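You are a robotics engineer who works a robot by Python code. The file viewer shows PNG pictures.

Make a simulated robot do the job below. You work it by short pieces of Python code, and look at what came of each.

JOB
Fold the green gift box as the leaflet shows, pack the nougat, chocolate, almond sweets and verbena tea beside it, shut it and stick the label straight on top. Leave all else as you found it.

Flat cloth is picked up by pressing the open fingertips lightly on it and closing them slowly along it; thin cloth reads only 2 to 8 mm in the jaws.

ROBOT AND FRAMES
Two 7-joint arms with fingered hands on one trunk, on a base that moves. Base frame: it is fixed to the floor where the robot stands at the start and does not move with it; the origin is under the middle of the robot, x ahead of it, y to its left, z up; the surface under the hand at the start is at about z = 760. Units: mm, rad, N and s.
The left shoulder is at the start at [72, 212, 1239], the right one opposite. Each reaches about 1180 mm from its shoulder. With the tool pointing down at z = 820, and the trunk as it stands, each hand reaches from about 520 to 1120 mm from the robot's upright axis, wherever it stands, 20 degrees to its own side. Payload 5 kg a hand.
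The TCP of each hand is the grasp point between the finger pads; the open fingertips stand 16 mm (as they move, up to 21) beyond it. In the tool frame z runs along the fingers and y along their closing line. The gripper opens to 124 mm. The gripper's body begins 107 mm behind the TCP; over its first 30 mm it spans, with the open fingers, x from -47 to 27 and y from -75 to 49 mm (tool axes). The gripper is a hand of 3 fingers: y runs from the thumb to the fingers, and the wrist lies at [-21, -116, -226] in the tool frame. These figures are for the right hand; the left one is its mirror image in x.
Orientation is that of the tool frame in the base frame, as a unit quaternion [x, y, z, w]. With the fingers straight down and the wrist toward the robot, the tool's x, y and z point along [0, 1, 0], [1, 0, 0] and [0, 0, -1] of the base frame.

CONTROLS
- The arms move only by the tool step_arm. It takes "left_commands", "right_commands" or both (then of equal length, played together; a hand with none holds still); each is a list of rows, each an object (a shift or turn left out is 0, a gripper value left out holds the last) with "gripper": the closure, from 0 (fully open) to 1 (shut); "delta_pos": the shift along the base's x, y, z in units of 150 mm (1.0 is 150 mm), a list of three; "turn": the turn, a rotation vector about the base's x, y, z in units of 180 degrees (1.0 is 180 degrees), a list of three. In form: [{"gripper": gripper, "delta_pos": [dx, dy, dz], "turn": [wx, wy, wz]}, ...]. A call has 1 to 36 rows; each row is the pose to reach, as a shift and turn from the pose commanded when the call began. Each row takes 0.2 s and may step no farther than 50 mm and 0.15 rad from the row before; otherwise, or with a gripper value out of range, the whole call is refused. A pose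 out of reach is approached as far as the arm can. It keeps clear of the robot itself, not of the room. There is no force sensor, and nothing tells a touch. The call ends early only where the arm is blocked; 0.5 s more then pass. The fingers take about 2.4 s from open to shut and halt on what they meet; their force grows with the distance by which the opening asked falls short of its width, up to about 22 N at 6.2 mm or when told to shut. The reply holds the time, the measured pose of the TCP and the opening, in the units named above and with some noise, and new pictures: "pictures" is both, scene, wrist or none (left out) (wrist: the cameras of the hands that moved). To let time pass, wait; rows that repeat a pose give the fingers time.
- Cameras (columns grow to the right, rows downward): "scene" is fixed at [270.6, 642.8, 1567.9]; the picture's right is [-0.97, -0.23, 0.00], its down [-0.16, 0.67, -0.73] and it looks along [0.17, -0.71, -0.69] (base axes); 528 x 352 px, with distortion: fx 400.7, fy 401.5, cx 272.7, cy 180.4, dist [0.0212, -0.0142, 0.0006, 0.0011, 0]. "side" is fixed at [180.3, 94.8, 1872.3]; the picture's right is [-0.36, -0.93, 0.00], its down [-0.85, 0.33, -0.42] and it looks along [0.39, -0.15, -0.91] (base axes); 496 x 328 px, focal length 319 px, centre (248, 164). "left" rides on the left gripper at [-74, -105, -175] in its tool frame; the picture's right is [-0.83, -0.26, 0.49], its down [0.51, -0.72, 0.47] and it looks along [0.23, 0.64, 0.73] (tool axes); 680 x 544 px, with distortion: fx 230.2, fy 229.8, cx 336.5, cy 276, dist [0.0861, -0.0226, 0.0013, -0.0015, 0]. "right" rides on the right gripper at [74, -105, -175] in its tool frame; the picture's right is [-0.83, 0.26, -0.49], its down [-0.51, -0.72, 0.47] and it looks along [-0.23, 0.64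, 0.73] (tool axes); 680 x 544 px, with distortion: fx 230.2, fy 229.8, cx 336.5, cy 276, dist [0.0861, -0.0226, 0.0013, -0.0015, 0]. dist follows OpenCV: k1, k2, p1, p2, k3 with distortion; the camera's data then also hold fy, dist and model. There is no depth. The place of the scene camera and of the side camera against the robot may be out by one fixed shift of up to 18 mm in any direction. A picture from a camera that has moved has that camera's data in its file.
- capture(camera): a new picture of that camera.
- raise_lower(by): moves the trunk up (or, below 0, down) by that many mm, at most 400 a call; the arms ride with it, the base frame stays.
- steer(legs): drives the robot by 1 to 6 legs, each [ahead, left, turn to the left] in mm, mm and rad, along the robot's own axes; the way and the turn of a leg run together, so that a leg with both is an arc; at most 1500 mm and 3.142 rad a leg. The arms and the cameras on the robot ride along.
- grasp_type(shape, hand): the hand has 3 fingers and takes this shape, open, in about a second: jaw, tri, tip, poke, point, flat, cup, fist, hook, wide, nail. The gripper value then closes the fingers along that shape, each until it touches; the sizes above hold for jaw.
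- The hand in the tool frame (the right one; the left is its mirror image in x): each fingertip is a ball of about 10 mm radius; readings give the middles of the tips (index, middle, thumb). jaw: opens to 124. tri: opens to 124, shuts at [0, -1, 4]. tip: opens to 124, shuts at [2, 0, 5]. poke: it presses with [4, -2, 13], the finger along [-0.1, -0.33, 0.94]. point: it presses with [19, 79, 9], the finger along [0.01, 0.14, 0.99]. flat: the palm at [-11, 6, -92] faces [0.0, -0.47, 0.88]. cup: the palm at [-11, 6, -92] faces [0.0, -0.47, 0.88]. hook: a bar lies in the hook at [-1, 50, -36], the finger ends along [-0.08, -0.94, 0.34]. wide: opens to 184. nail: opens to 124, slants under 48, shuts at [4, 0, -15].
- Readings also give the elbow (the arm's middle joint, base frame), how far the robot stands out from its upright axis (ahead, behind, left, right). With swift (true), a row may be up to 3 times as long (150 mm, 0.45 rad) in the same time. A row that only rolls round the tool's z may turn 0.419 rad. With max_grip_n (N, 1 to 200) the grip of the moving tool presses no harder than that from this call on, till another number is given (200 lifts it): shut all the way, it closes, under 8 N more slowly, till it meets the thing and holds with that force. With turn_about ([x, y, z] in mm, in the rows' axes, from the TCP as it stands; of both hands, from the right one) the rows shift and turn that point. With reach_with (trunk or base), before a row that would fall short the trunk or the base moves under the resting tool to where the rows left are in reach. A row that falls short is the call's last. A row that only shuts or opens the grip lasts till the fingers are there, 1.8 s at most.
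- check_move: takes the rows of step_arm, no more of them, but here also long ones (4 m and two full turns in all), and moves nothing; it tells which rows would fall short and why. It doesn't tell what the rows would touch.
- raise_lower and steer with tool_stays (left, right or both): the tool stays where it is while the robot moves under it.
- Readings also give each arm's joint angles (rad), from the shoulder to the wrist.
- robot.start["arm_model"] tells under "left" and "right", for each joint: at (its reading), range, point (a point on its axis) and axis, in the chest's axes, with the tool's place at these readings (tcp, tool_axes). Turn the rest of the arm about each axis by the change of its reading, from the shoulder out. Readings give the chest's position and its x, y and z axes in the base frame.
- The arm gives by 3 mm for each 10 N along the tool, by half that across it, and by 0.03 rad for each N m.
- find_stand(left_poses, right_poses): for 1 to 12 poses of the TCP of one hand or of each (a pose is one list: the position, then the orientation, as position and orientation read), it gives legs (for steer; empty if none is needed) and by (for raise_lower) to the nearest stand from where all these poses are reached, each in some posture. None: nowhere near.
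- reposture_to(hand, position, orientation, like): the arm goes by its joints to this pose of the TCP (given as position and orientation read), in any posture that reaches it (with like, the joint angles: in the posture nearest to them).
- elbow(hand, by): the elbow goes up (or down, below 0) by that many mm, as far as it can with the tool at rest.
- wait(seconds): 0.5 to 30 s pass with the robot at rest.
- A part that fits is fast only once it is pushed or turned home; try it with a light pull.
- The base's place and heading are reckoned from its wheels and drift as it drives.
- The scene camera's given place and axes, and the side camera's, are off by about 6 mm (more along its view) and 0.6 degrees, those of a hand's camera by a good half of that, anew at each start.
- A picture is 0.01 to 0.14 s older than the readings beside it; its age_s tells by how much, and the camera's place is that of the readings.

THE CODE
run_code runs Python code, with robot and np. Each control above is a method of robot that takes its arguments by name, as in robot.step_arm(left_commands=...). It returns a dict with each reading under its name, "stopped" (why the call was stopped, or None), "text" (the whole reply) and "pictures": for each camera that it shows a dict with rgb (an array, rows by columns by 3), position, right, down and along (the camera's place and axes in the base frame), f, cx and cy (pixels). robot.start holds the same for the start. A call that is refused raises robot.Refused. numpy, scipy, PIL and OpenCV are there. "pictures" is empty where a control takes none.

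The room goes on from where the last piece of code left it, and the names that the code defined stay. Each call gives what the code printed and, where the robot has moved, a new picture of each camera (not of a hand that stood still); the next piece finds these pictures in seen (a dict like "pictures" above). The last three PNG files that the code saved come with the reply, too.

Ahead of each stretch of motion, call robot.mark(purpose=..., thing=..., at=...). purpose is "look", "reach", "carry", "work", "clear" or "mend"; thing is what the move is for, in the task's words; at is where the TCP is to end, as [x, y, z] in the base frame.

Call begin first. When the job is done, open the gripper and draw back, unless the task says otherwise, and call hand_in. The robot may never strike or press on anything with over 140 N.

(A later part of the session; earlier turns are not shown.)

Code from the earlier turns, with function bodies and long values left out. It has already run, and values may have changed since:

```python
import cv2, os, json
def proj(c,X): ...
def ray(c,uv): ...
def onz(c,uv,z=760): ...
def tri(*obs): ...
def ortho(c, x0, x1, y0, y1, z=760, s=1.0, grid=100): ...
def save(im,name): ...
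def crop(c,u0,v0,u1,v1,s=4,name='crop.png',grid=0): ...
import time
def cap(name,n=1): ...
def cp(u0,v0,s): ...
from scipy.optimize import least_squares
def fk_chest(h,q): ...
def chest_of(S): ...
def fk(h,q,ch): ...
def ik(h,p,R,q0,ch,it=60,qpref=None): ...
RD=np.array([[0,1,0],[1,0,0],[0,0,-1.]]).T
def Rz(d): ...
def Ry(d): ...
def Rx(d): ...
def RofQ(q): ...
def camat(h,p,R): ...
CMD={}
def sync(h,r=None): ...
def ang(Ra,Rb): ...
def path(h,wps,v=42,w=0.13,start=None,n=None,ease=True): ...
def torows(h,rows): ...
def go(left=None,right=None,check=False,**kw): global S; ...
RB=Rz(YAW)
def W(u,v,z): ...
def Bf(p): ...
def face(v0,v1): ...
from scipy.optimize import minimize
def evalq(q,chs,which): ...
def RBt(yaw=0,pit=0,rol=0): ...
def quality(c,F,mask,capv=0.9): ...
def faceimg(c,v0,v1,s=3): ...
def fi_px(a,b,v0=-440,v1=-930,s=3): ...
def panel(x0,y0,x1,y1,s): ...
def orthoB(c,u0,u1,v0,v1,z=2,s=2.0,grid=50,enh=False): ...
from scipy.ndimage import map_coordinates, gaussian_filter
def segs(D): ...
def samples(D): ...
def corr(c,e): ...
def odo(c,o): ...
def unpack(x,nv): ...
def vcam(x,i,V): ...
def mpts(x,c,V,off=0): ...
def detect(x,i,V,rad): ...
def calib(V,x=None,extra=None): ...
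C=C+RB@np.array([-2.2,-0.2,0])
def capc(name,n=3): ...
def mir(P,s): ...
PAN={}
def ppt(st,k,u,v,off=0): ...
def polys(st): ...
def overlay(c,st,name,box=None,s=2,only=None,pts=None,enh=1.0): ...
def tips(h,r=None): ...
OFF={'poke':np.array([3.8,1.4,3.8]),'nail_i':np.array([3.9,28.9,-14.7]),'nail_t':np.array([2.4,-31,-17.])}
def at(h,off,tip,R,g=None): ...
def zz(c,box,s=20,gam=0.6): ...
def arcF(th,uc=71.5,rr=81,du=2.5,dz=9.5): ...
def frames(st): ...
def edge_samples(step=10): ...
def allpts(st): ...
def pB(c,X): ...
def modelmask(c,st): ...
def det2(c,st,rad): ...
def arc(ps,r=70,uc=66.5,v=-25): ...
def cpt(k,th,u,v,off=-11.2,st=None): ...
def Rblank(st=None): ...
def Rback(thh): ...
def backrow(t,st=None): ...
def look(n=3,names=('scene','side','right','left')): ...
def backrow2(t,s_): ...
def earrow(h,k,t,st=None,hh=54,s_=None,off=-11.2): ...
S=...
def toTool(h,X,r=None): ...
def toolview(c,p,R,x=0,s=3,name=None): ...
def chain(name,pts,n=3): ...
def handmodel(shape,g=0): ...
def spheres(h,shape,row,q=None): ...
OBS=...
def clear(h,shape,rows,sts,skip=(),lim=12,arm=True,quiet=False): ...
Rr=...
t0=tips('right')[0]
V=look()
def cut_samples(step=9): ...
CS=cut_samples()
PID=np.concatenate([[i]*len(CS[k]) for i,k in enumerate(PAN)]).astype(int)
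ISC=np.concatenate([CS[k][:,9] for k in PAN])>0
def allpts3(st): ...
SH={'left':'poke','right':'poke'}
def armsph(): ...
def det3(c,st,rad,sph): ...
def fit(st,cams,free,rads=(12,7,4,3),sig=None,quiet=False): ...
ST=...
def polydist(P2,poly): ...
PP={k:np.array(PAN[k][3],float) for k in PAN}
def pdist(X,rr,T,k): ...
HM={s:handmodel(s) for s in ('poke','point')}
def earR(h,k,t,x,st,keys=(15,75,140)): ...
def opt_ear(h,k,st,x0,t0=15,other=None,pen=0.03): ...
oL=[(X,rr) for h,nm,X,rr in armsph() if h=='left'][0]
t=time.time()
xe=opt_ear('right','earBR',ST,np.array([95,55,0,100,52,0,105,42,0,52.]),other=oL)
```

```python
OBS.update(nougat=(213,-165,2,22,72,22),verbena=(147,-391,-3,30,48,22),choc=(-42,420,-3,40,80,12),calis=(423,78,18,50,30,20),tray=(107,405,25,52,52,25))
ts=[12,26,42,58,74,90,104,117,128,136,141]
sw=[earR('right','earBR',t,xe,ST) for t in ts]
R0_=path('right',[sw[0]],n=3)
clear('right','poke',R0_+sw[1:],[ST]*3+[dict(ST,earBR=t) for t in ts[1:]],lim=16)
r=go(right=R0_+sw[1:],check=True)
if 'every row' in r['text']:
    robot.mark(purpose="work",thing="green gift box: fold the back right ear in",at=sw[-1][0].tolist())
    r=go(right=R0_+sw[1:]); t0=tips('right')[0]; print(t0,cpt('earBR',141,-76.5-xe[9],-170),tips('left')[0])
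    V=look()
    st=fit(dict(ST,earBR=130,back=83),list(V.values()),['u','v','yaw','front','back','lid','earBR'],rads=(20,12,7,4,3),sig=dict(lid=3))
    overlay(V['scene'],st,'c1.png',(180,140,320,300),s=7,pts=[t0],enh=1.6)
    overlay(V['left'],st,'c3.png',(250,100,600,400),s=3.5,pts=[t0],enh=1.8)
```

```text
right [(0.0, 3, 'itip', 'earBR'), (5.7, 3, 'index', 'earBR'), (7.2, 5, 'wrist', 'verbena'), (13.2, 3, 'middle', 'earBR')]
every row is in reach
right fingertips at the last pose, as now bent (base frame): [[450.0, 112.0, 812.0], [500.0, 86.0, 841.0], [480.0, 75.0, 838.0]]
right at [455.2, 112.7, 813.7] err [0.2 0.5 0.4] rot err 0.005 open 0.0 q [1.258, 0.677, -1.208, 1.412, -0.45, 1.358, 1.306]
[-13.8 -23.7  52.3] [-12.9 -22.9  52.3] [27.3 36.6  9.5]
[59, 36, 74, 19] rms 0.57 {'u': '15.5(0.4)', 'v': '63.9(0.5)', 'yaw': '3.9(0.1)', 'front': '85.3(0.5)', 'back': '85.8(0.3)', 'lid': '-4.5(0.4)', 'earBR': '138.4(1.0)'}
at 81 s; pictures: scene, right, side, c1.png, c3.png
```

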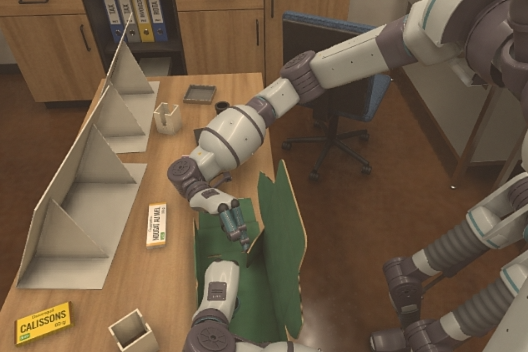

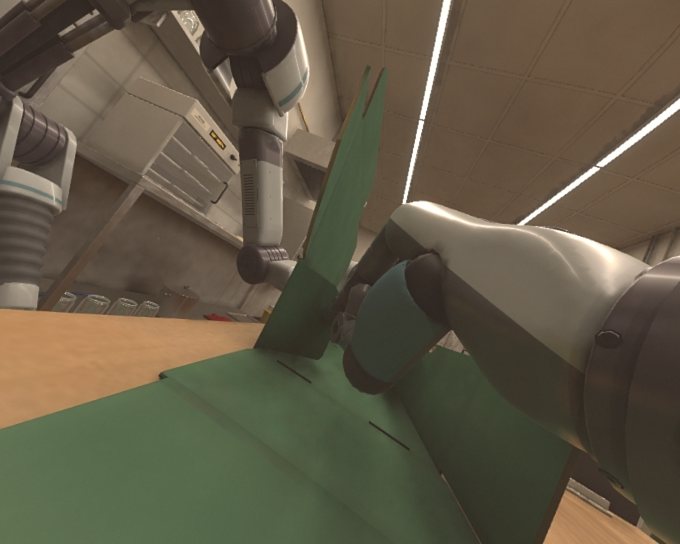

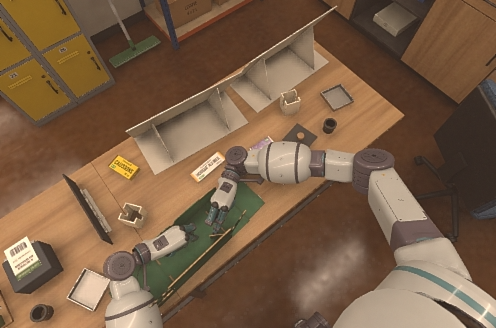

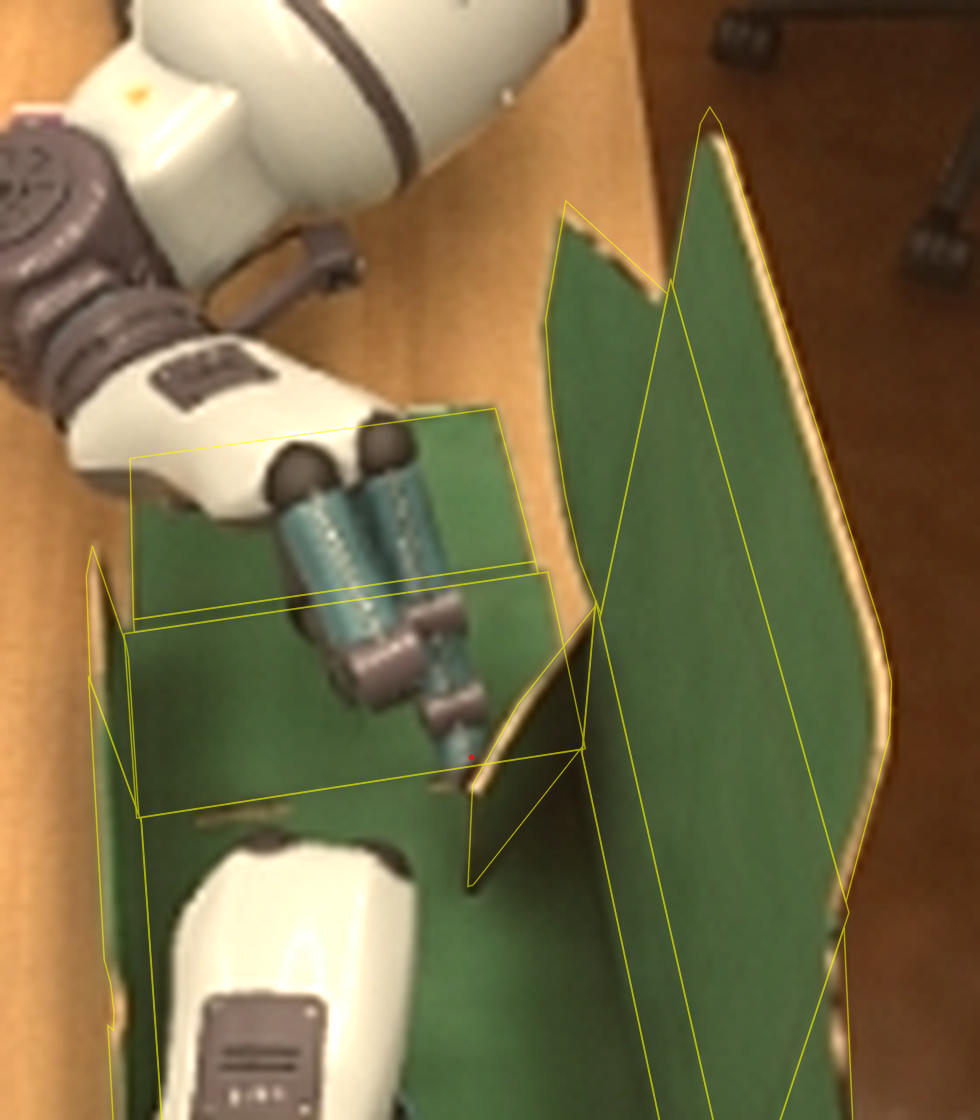

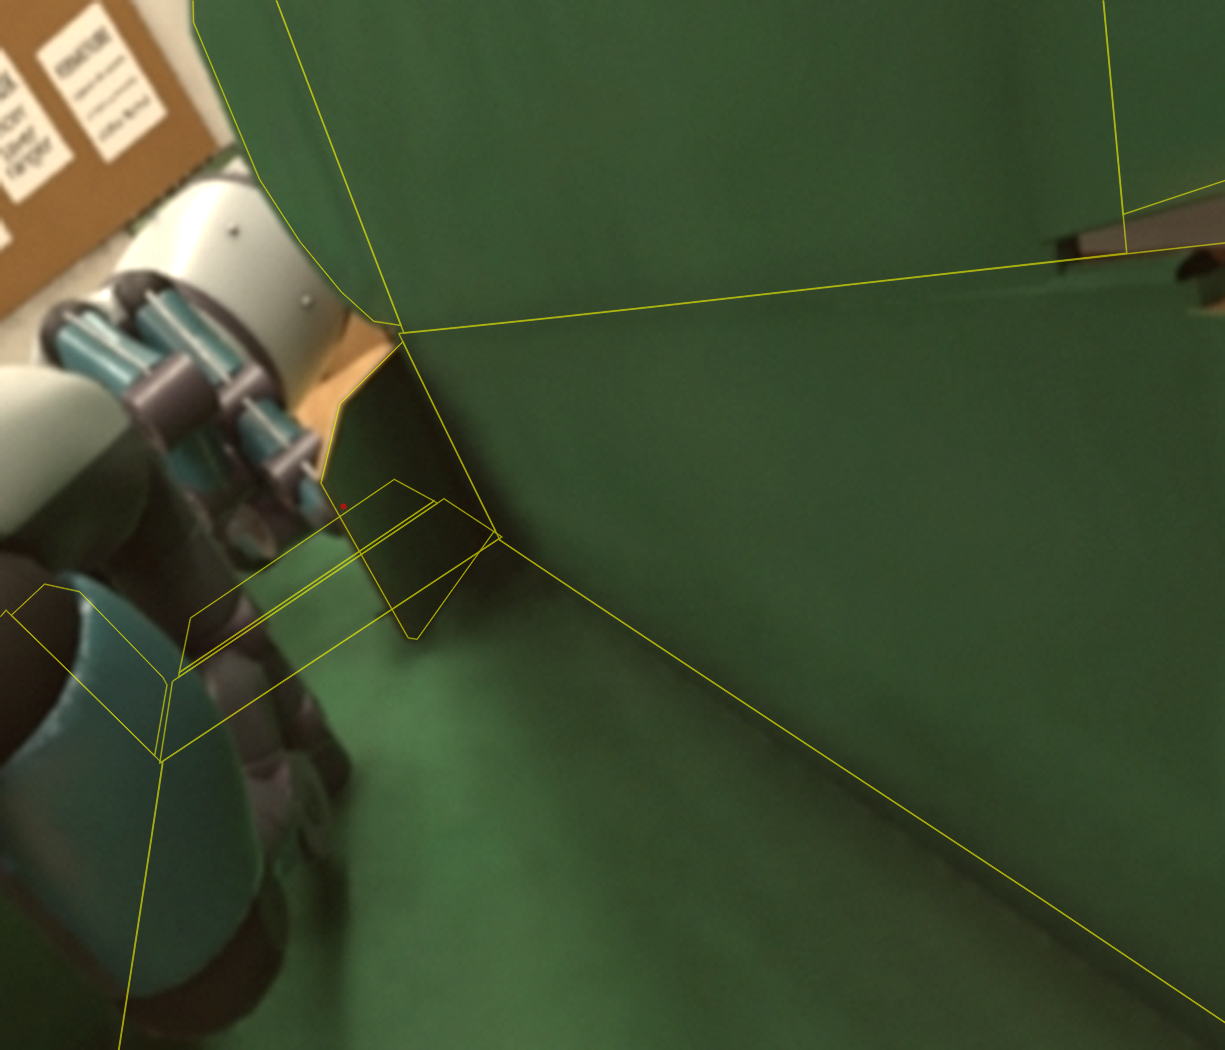

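```python
ST=dict(st,back=89,earBR=89,front=88)
oL=[(X,rr) for h,nm,X,rr in armsph() if h=='left'][0]
xf=opt_ear('right','earFR',ST,np.array([100,42,0,95,42,0,85,42,0,52.]),t0=0,other=oL); print(xf)
def relB(u,v,z,st=None): return ppt(st or ST,'base',u,v,z-1.15)
back_=[earR('right','earBR',t,xe,ST) for t in (128,110,92,78)]
s0=earR('right','earFR',-5,xf,ST)
tr=path('right',[at('right','poke',relB(10,-200,58),Rblank()@Rz(106)@Ry(-46)@RD),at('right','poke',relB(82,-222,58),s0[1]),at('right','poke',relB(102,-200,55),s0[1]),s0],start=list(back_[-1]))
clear('right','poke',back_+tr,[dict(ST,earBR=t) for t in (128,110,92,89)]+[ST]*len(tr),lim=16)
ts=[8,24,40,56,72,88,103,116,128,136,141]
sw=[earR('right','earFR',t,xf,ST) for t in ts]
clear('right','poke',sw,[dict(ST,earFR=t) for t in ts],lim=16)
r=go(right=back_+tr+sw,check=True)
```

```text
[(15.8, 124, 'earBR', 'thumb', 0), (17.6, 106, 'earBR', 'index', 0), (18.6, 142, 'earFR', 'middle', 0), (18.9, 88, 'earBR', 'itip', 0), (20.9, 0, 'earFR', 'thumb', 0), (21.0, 124, 'earFR', 'middle', 0), (21.8, 142, 'front', 'middle', 0), (22.1, 17, 'earFR', 'index', 0)]
[125.4  50.7  -0.1 125.5  50.7  -9.5 125.4  38.8 -29.7  57.9]
right [(-56.0, 8, 'wrist', 'easel'), (-21.0, 9, 'cuff', 'easel'), (0.0, 1, 'itip', 'earBR'), (2.6, 9, 'forearm', 'easel'), (5.7, 10, 'itip', 'earFR'), (9.0, 0, 'index', 'earBR'), (11.3, 10, 'index', 'earFR')]
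right [(-56.0, 0, 'wrist', 'easel'), (0.0, 2, 'itip', 'earFR'), (3.1, 0, 'cuff', 'easel'), (7.7, 0, 'index', 'earFR'), (10.9, 10, 'middle', 'earFR'), (14.5, 0, 'thumb', 'earFR')]
every row is in reach
right fingertips at the last pose, as now bent (base frame): [[514.0, 140.0, 819.0], [544.0, 105.0, 864.0], [527.0, 97.0, 851.0]]
at 81 s; pictures: scene, side
```

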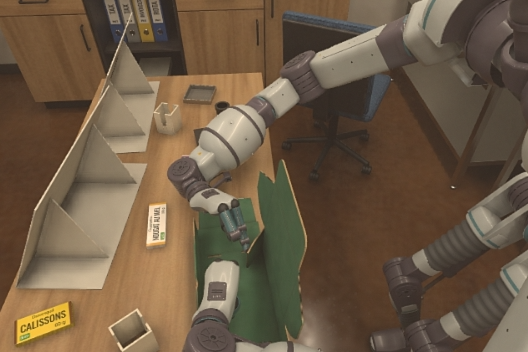

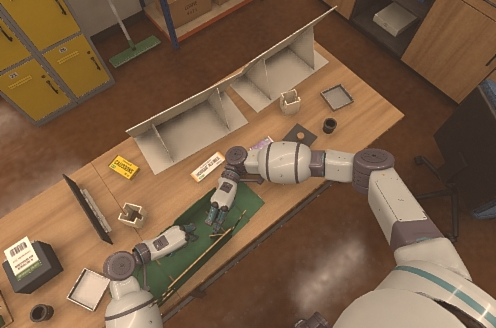

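```python
def obsdist(X,rr):
    out=[]
    for k,(u,v,yw,a,b,top) in OBS.items():
        Lc=(X-[u,v,0])@Rz(yw); d=np.linalg.norm(np.maximum(0,np.c_[np.abs(Lc[:,0])-a,np.abs(Lc[:,1])-b,Lc[:,2]-top]),axis=1)-rr; out.append((k,d))
    return out
def opt_ear(h,k,st,x0,t0=15,other=None,pen=0.03,yawb=(60,125)):
    nm,Xh,rr=HM['poke']; Xh=Xh*([-1,1,1] if h=='left' else 1); nm=np.array(nm); wall='back' if k[3]=='B' else 'front'
    ts=np.linspace(t0,142,9); near=(nm=='itip')|(np.linalg.norm(HM['poke'][1]-OFF['poke'],axis=1)<24)
    TS=[[frames(dict(st,**{k:t,wall:st[wall]+d*np.cos(np.radians(t))})) for d in (0,14)] for t in ts]
    ks=[p for p in PAN if p[-1]!=('L' if k[-1]=='R' else 'R') and not p.startswith('top')]
    def f(x,verbose=False):
        ds=[]
        for t,TT in zip(ts,TS):
            p,R,_=earR(h,k,t,x,st); X=(Xh@R.T+p-C)@RB
            for j,T in enumerate(TT):
                for pk in ks:
                    if j and (wall=='front' or pk not in('lid','dustL','dustR','tuck')): continue
                    d=pdist(X,rr,T,pk)
                    if pk==k: d=np.where(near,np.where(nm=='itip',99,d+14),d+8)
                    ds.append((d.min(),t,pk,nm[d.argmin()],j))
            d=X[:,2]-rr; ds.append((d.min(),t,'table',nm[d.argmin()],0))
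            for ok,d in obsdist(X,rr+8): ds.append((d.min(),t,ok,nm[d.argmin()],0))
            if other is not None:
                d=np.linalg.norm(X[:,None]-other[0],axis=-1)-rr[:,None]-other[1]; ds.append((d.min(),t,'hand',nm[d.min(1).argmin()],0))
        d=np.array([a[0] for a in ds])
        if verbose: print([(round(float(a[0]),1),int(a[1]),a[2],str(a[3]),a[4]) for a in sorted(ds)[:8]])
        return 4*np.log(np.exp(-np.minimum(d,60)/4).sum())+pen*(np.abs(np.diff(x[:9].reshape(3,3),axis=0)).sum()+np.abs(x[:9]-x0[:9]).sum()*0.5)+0.05*x[9]
    so=minimize(f,x0,method='Powell',bounds=[yawb,(5,65),(-30,30)]*3+[(36,58)],options=dict(maxfev=900,xtol=0.5,ftol=1e-3))
    f(so.x,True); return so.x
xf=opt_ear('right','earFR',ST,np.array([90,38,0,95,38,0,95,38,0,56.]),t0=0,other=oL,pen=0.08,yawb=(70,105)); print(xf)
s0=earR('right','earFR',-5,xf,ST)
tr=path('right',[at('right','poke',relB(10,-200,58),Rblank()@Rz(100)@Ry(-46)@RD),at('right','poke',relB(80,-222,58),s0[1]),at('right','poke',relB(100,-200,57),s0[1]),s0],start=list(back_[-1]))
clear('right','poke',back_+tr,[dict(ST,earBR=t) for t in (128,110,92,89)]+[ST]*len(tr),lim=20)
sw=[earR('right','earFR',t,xf,ST) for t in ts]
clear('right','poke',sw,[dict(ST,earFR=t) for t in ts],lim=16)
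r=go(right=back_+tr+sw,check=True)
```

```text
[(12.7, 142, 'earFR', 'middle', 0), (13.3, 124, 'earBR', 'thumb', 0), (13.6, 0, 'earFR', 'thumb', 0), (14.4, 142, 'front', 'middle', 0), (15.8, 106, 'earBR', 'thumb', 0), (16.2, 17, 'earFR', 'thumb', 0), (18.0, 124, 'earFR', 'middle', 0), (18.3, 35, 'earFR', 'index', 0)]
[95.1 38.2 -0.  95.  38.1 -0.1 95.1 38.  -2.4 58. ]
right [(0.0, 1, 'itip', 'earBR'), (5.7, 9, 'itip', 'earFR'), (6.2, 9, 'thumb', 'earFR'), (6.9, 9, 'index', 'earFR'), (9.0, 0, 'index', 'earBR')]
right [(0.0, 0, 'itip', 'earFR'), (3.6, 0, 'index', 'earFR'), (5.0, 10, 'middle', 'earFR'), (6.6, 0, 'thumb', 'earFR'), (12.7, 7, 'thumb', 'earBR'), (14.9, 10, 'middle', 'front')]
every row is in reach
right fingertips at the last pose, as now bent (base frame): [[514.0, 140.0, 820.0], [548.0, 110.0, 865.0], [527.0, 104.0, 859.0]]
at 81 s; pictures: scene, side
```

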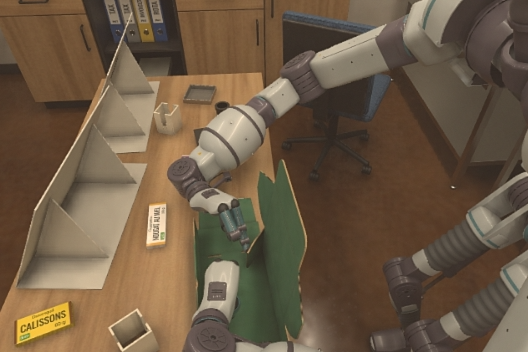

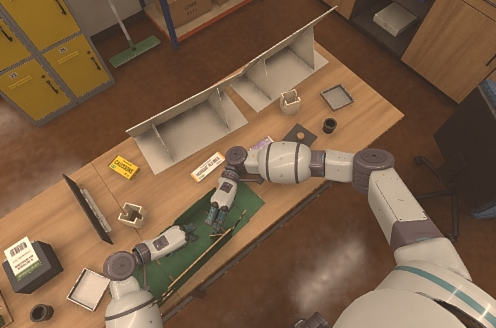

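```python
robot.mark(purpose="reach",thing="green gift box: front right ear",at=s0[0].tolist())
r=go(right=back_+tr); t0=tips('right')[0]; print(t0,tips('left')[0])
V=look()
ST=fit(ST,list(V.values()),['u','v','yaw','front','back','lid','earBR','dustR','earFR'],sig=dict(lid=3))
overlay(V['scene'],ST,'c1.png',(180,140,320,300),s=7,pts=[t0],enh=1.6)
overlay(V['right'],ST,'c3.png',s=2,pts=[t0],enh=1.8)
```

```text
right at [610.3, 74.6, 820.0] err [-1.1 -1.4 -0.6] rot err 0.006 open 0.0 q [1.415, 0.766, -1.225, 1.325, -0.6, 1.173, 1.449]
[ 120.6 -110.3   57.9] [27.4 35.2 10.4]
[67, 51, 83, 19] rms 0.62 {'u': '16.7(0.4)', 'v': '62.8(0.2)', 'yaw': '3.6(0.1)', 'front': '86.1(0.4)', 'back': '82.7(0.4)', 'lid': '-2.5(0.6)', 'earBR': '97.4(1.1)', 'dustR': '11.1(0.6)', 'earFR': '0.5(0.7)'}
at 83 s; pictures: scene, right, side, c1.png, c3.png
```

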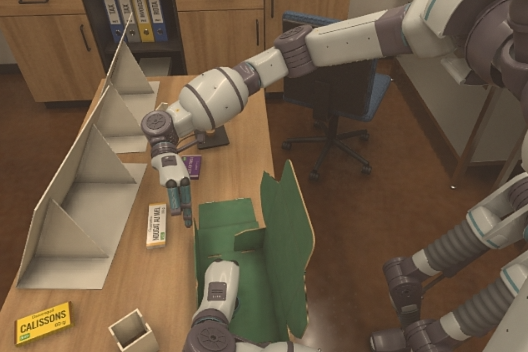

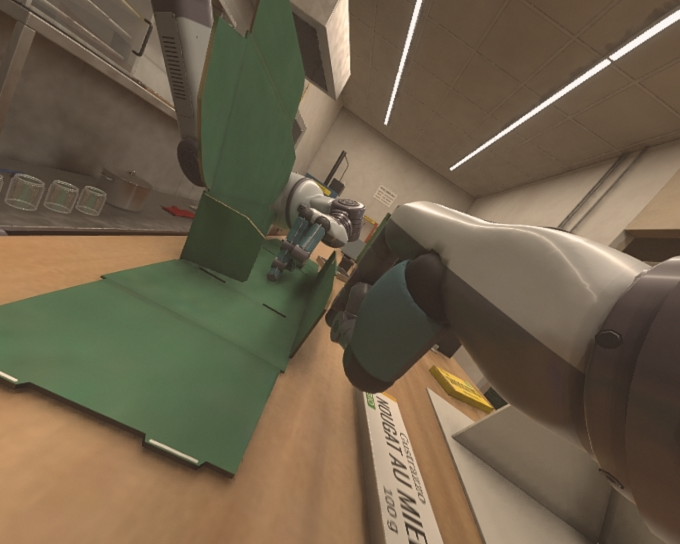

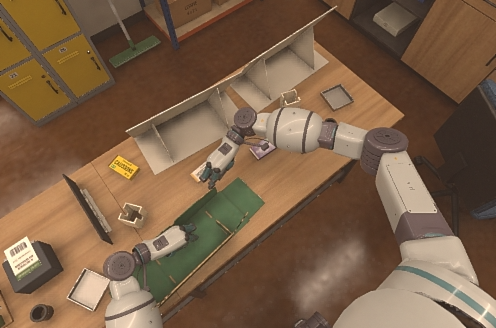

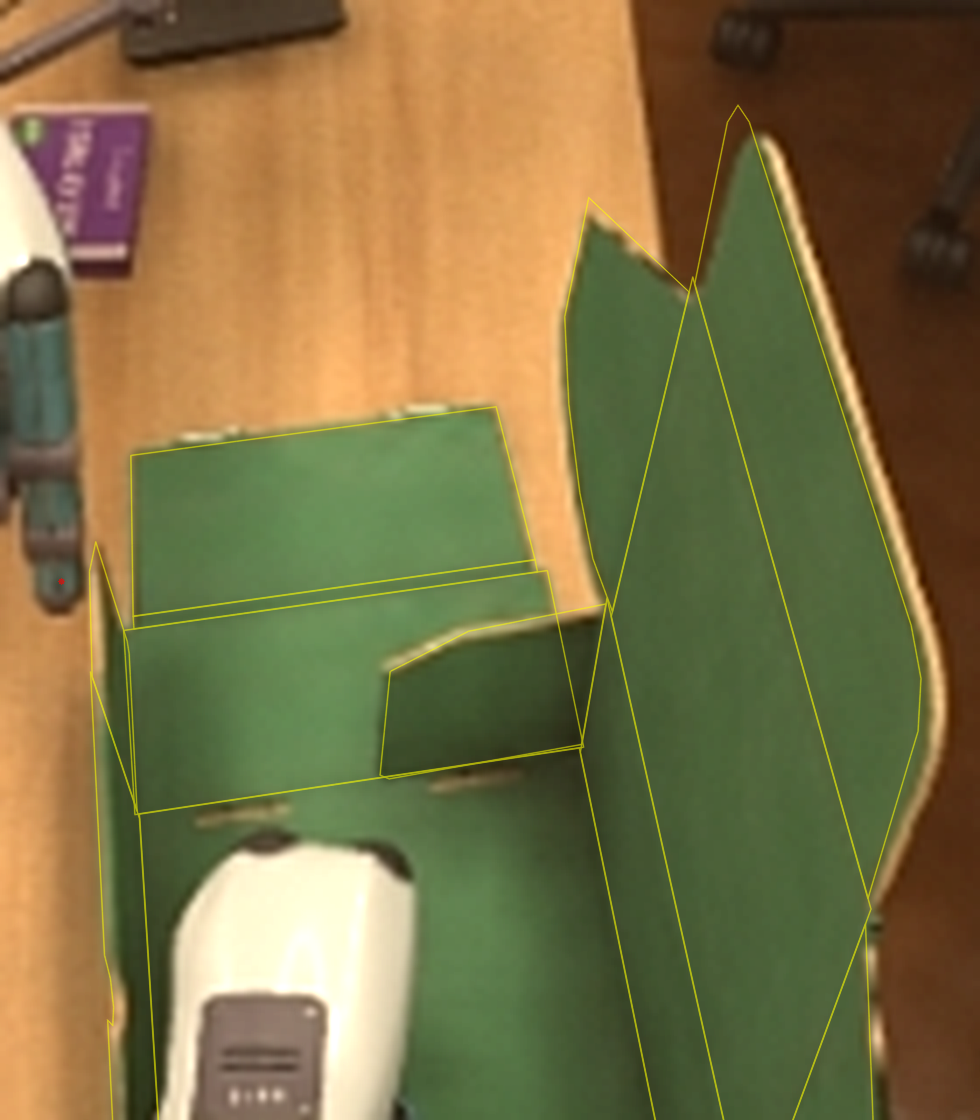

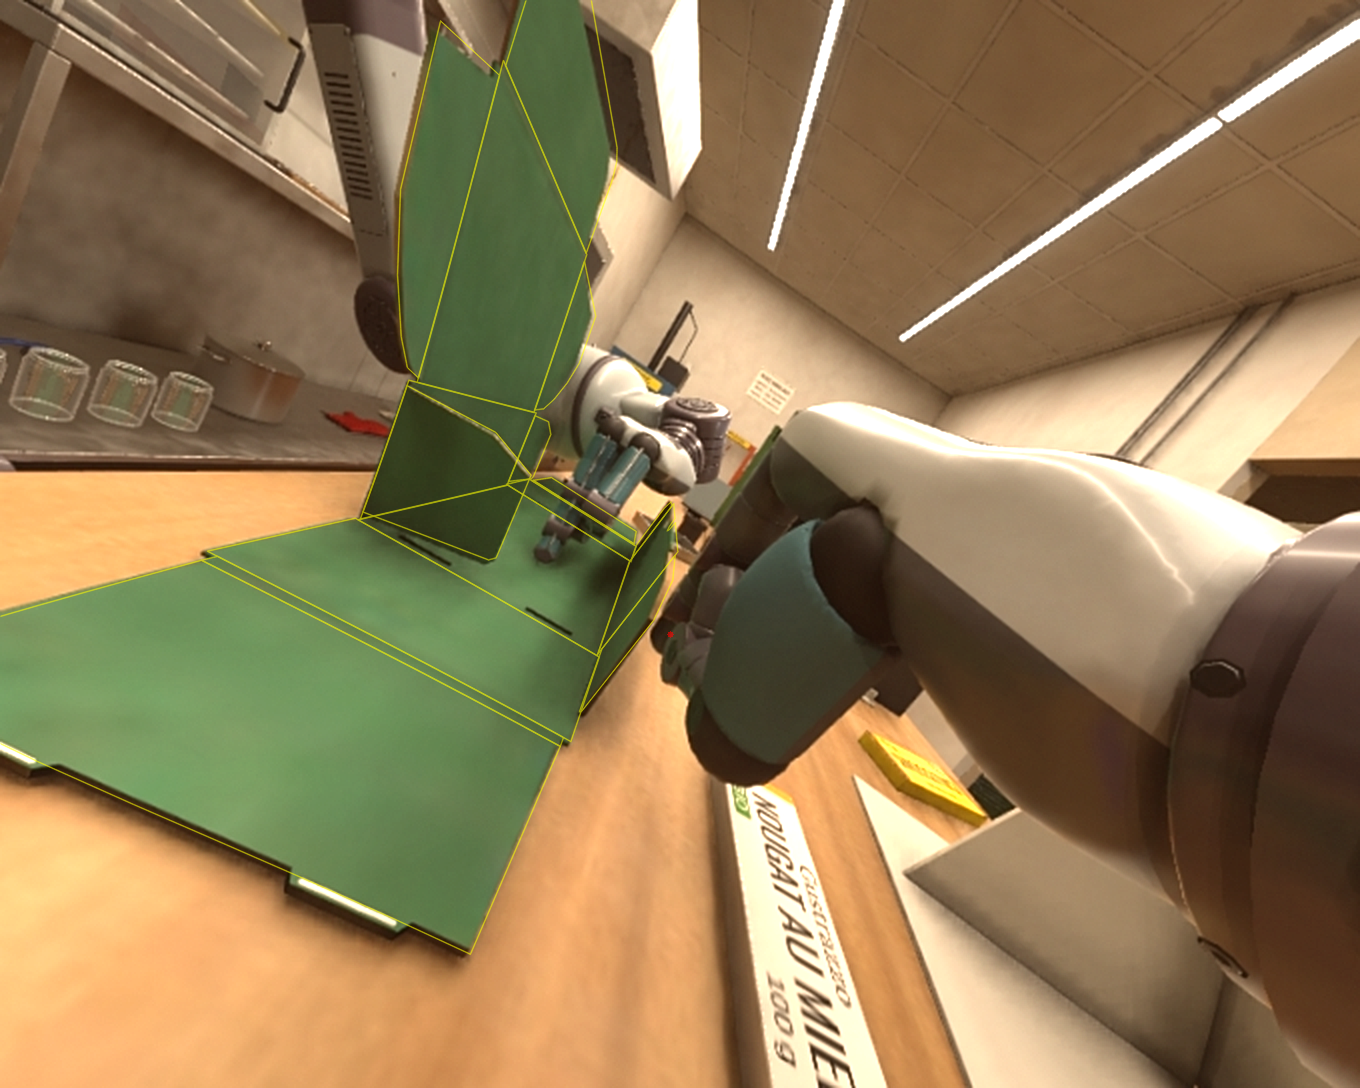

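```python
ts=[6,22,38,54,70,86,101,114,125,132,135]
sw=[earR('right','earFR',t,xf,ST) for t in ts]
robot.mark(purpose="work",thing="green gift box: fold the front right ear in",at=sw[-1][0].tolist())
r=go(right=sw); t0=tips('right')[0]; print(t0,cpt('earFR',135,76.5+xf[9],-170.4),tips('left')[0])
V=look()
st=fit(dict(ST,earFR=131,front=83),list(V.values()),['u','v','yaw','front','back','lid','earBR','earFR'],sig=dict(lid=3))
overlay(V['scene'],st,'c1.png',(180,140,320,300),s=7,pts=[t0],enh=1.6)
overlay(V['right'],st,'c3.png',s=2,pts=[t0],enh=1.8)
```

```text
right at [521.0, 133.3, 824.1] err [-0.3 -0.8 -0.2] rot err 0.005 open 0.0 q [1.361, 0.794, -1.25, 1.604, -0.672, 0.904, 1.532]
[ 56.6 -24.7  61.8] [ 57.8 -23.6  62.1] [27.2 35.3 10.5]
[64, 40, 76, 27] rms 0.66 {'u': '13.6(0.3)', 'v': '63.6(0.4)', 'yaw': '4.2(0.1)', 'front': '78.5(0.4)', 'back': '83.8(0.3)', 'lid': '-4.4(0.4)', 'earBR': '95.7(1.2)', 'earFR': '129.4(2.1)'}
at 86 s; pictures: scene, right, side, c1.png, c3.png
```

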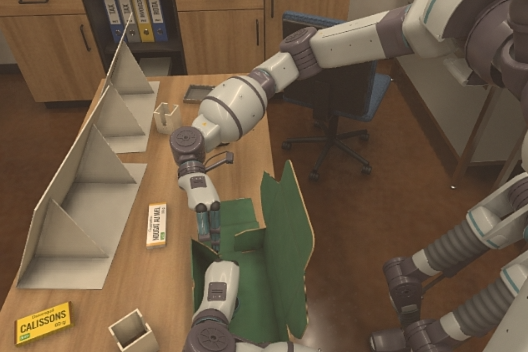

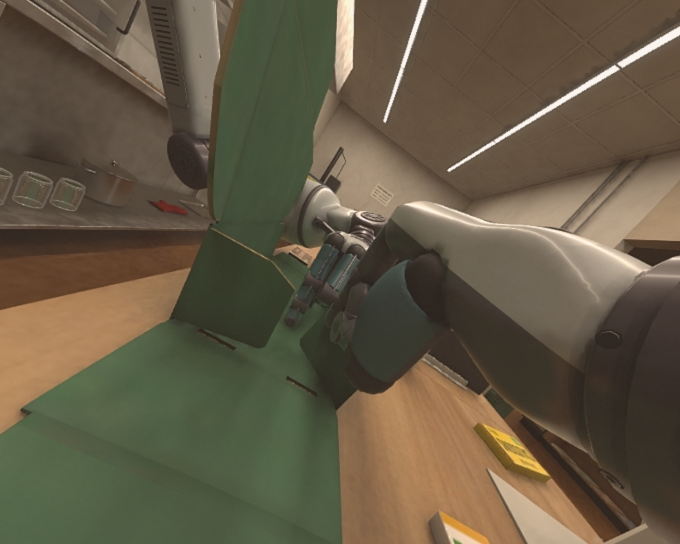

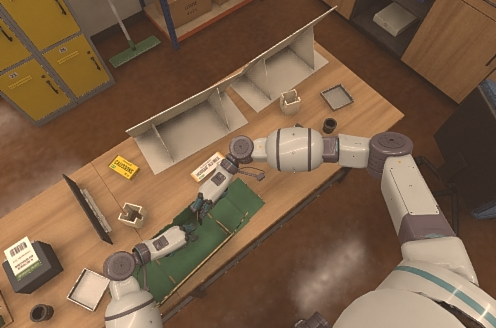

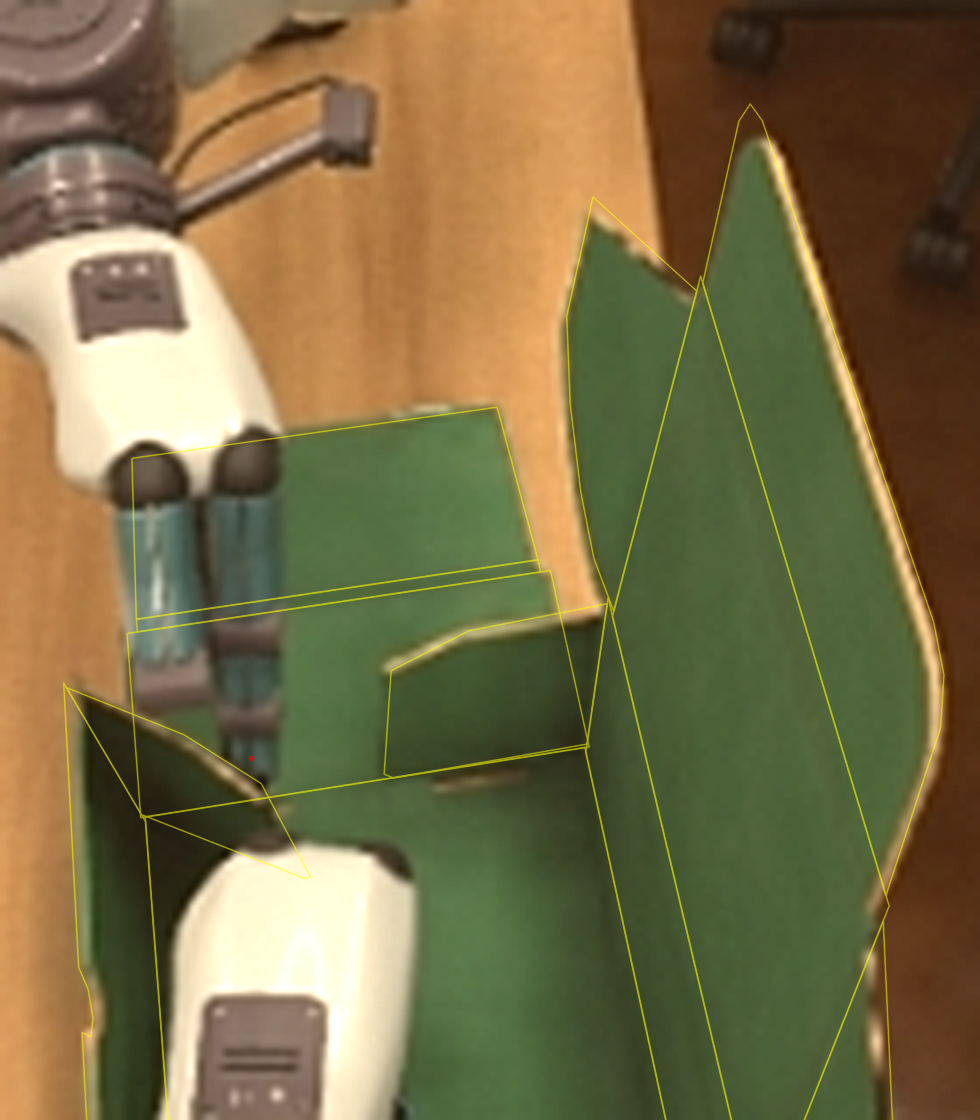

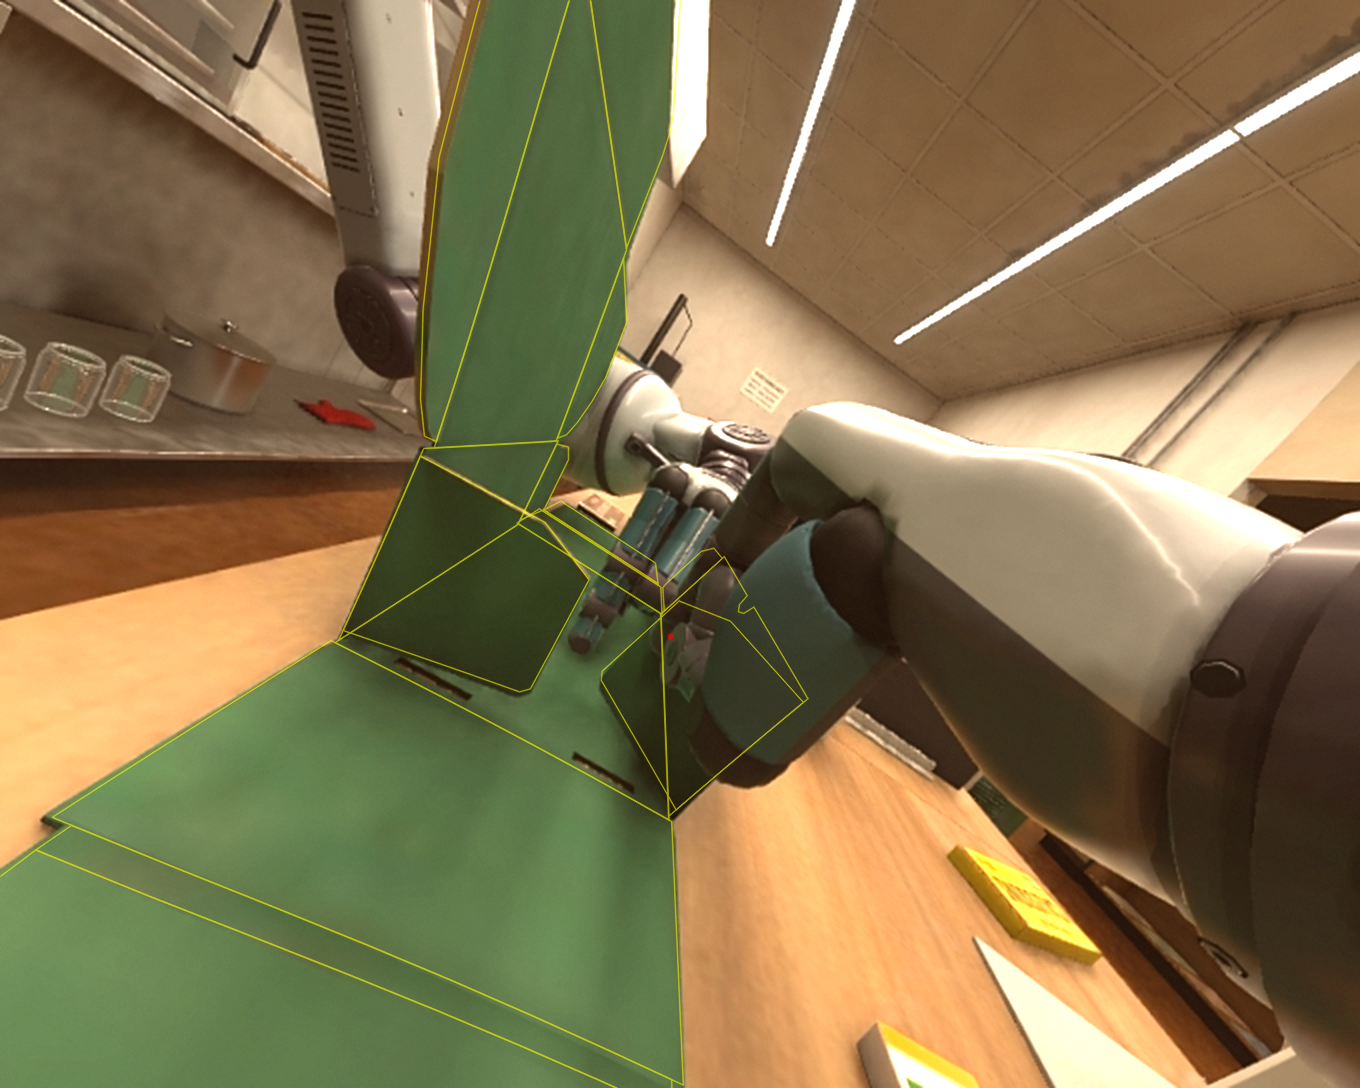

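```python
ST=dict(st,front=86,earFR=89)
def Rpinch(h,st=None,roll=28,pit=0): return Rblank(st)@Rx(roll if h=='right' else -roll)@Ry(pit)@RD
b_=[earR('right','earFR',t,xf,ST) for t in (122,104,86,72)]
Rr=b_+path('right',[at('right','poke',relB(45,-170,90),Rblank()@Rz(85)@Ry(-30)@RD),(W(*relB(75,-120,165)),Rblank()@Rz(35)@Rx(20)@Ry(-8)@RD),(W(*relB(82,-85,160)),Rpinch('right'))],start=list(b_[-1]),w=0.14)
L=[CMD['left']]*3+path('left',[at('left','poke',(27,50,35),RBt(-92,-30)),at('left','poke',(25,200,60),RBt(-92,-33)),at('left','poke',(5,290,85),RBt(-88,-40))])
clear('right','poke',Rr,[dict(ST,earFR=t) for t in (122,104,89,89)]+[ST]*len(Rr),lim=16)
clear('left','poke',L[3:],ST,lim=16)
print(len(Rr),len(L))
r=go(left=L,right=Rr,check=True)
```

```text
right [(0.0, 1, 'itip', 'earFR'), (6.0, 1, 'index', 'earFR'), (11.6, 0, 'middle', 'earFR')]
left [(6.9, 0, 'forearm', 'dustL')]
18 11
every row is in reach
left fingertips at the last pose, as now bent (base frame): [[362.0, 410.0, 846.0], [361.0, 459.0, 889.0], [343.0, 447.0, 883.0]]
right fingertips at the last pose, as now bent (base frame): [[553.0, 163.0, 918.0], [566.0, 121.0, 964.0], [557.0, 142.0, 968.0]]
at 86 s; pictures: scene, side
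```

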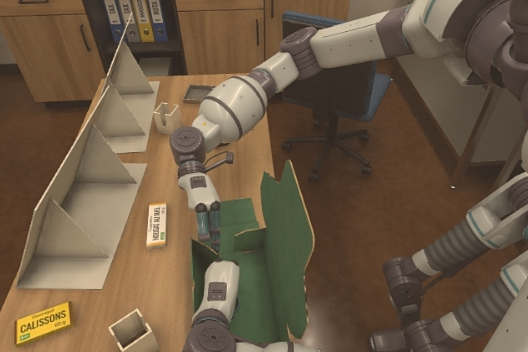

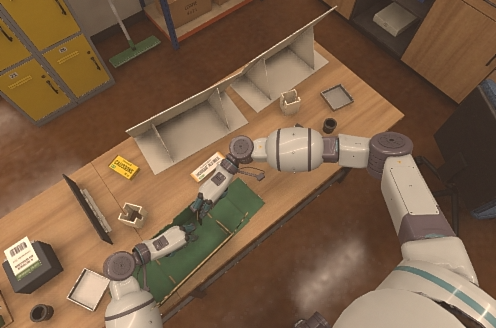

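```python
robot.mark(purpose="reach",thing="green gift box: front wall, to hold and shift the box",at=W(*relB(80,-45,58)).tolist())
r=go(left=L,right=Rr)
r=robot.grasp_type(shape='jaw',hand='right'); S=r; SH['right']='jaw'; CMD['right'][2]=0
V=look()
ST=fit(ST,list(V.values()),['u','v','yaw','front','back','lid','earBR','earFR','dustR','dustL','earBL','earFL'],sig=dict(lid=3))
overlay(V['scene'],ST,'c1.png',(160,120,340,352),s=5,enh=1.6)
overlay(V['left'],ST,'c2.png',s=2,enh=1.8)
save(orthoB(V['side'],-150,560,-700,650,z=10,s=1.1),'c3.png')
```

```text
left at [363.3, 415.9, 848.6] err [ 0.6 -1.4  1.6] rot err 0.005 open 0.0 q [0.632, 0.667, 0.052, 1.641, 2.005, -1.588, -1.33]
right at [555.2, 156.5, 920.0] err [ 0.5 -1.6  0. ] rot err 0.004 open 0.0 q [2.34, 0.73, -2.225, 2.094, 0.641, -0.599, 2.035]
[92, 75, 62, 114] rms 0.71 {'u': '17.8(0.2)', 'v': '61.5(0.3)', 'yaw': '3.1(0.0)', 'front': '78.7(0.2)', 'back': '81.4(0.3)', 'lid': '-2.3(0.4)', 'earBR': '98.8(1.2)', 'earFR': '95.0(0.5)', 'dustR': '14.1(0.6)', 'dustL': '5.9(0.4)', 'earBL': '-1.7(0.4)', 'earFL': '1.3(0.5)'}
at 96 s; pictures: scene, right, left, side, c1.png, c2.png, c3.png
```

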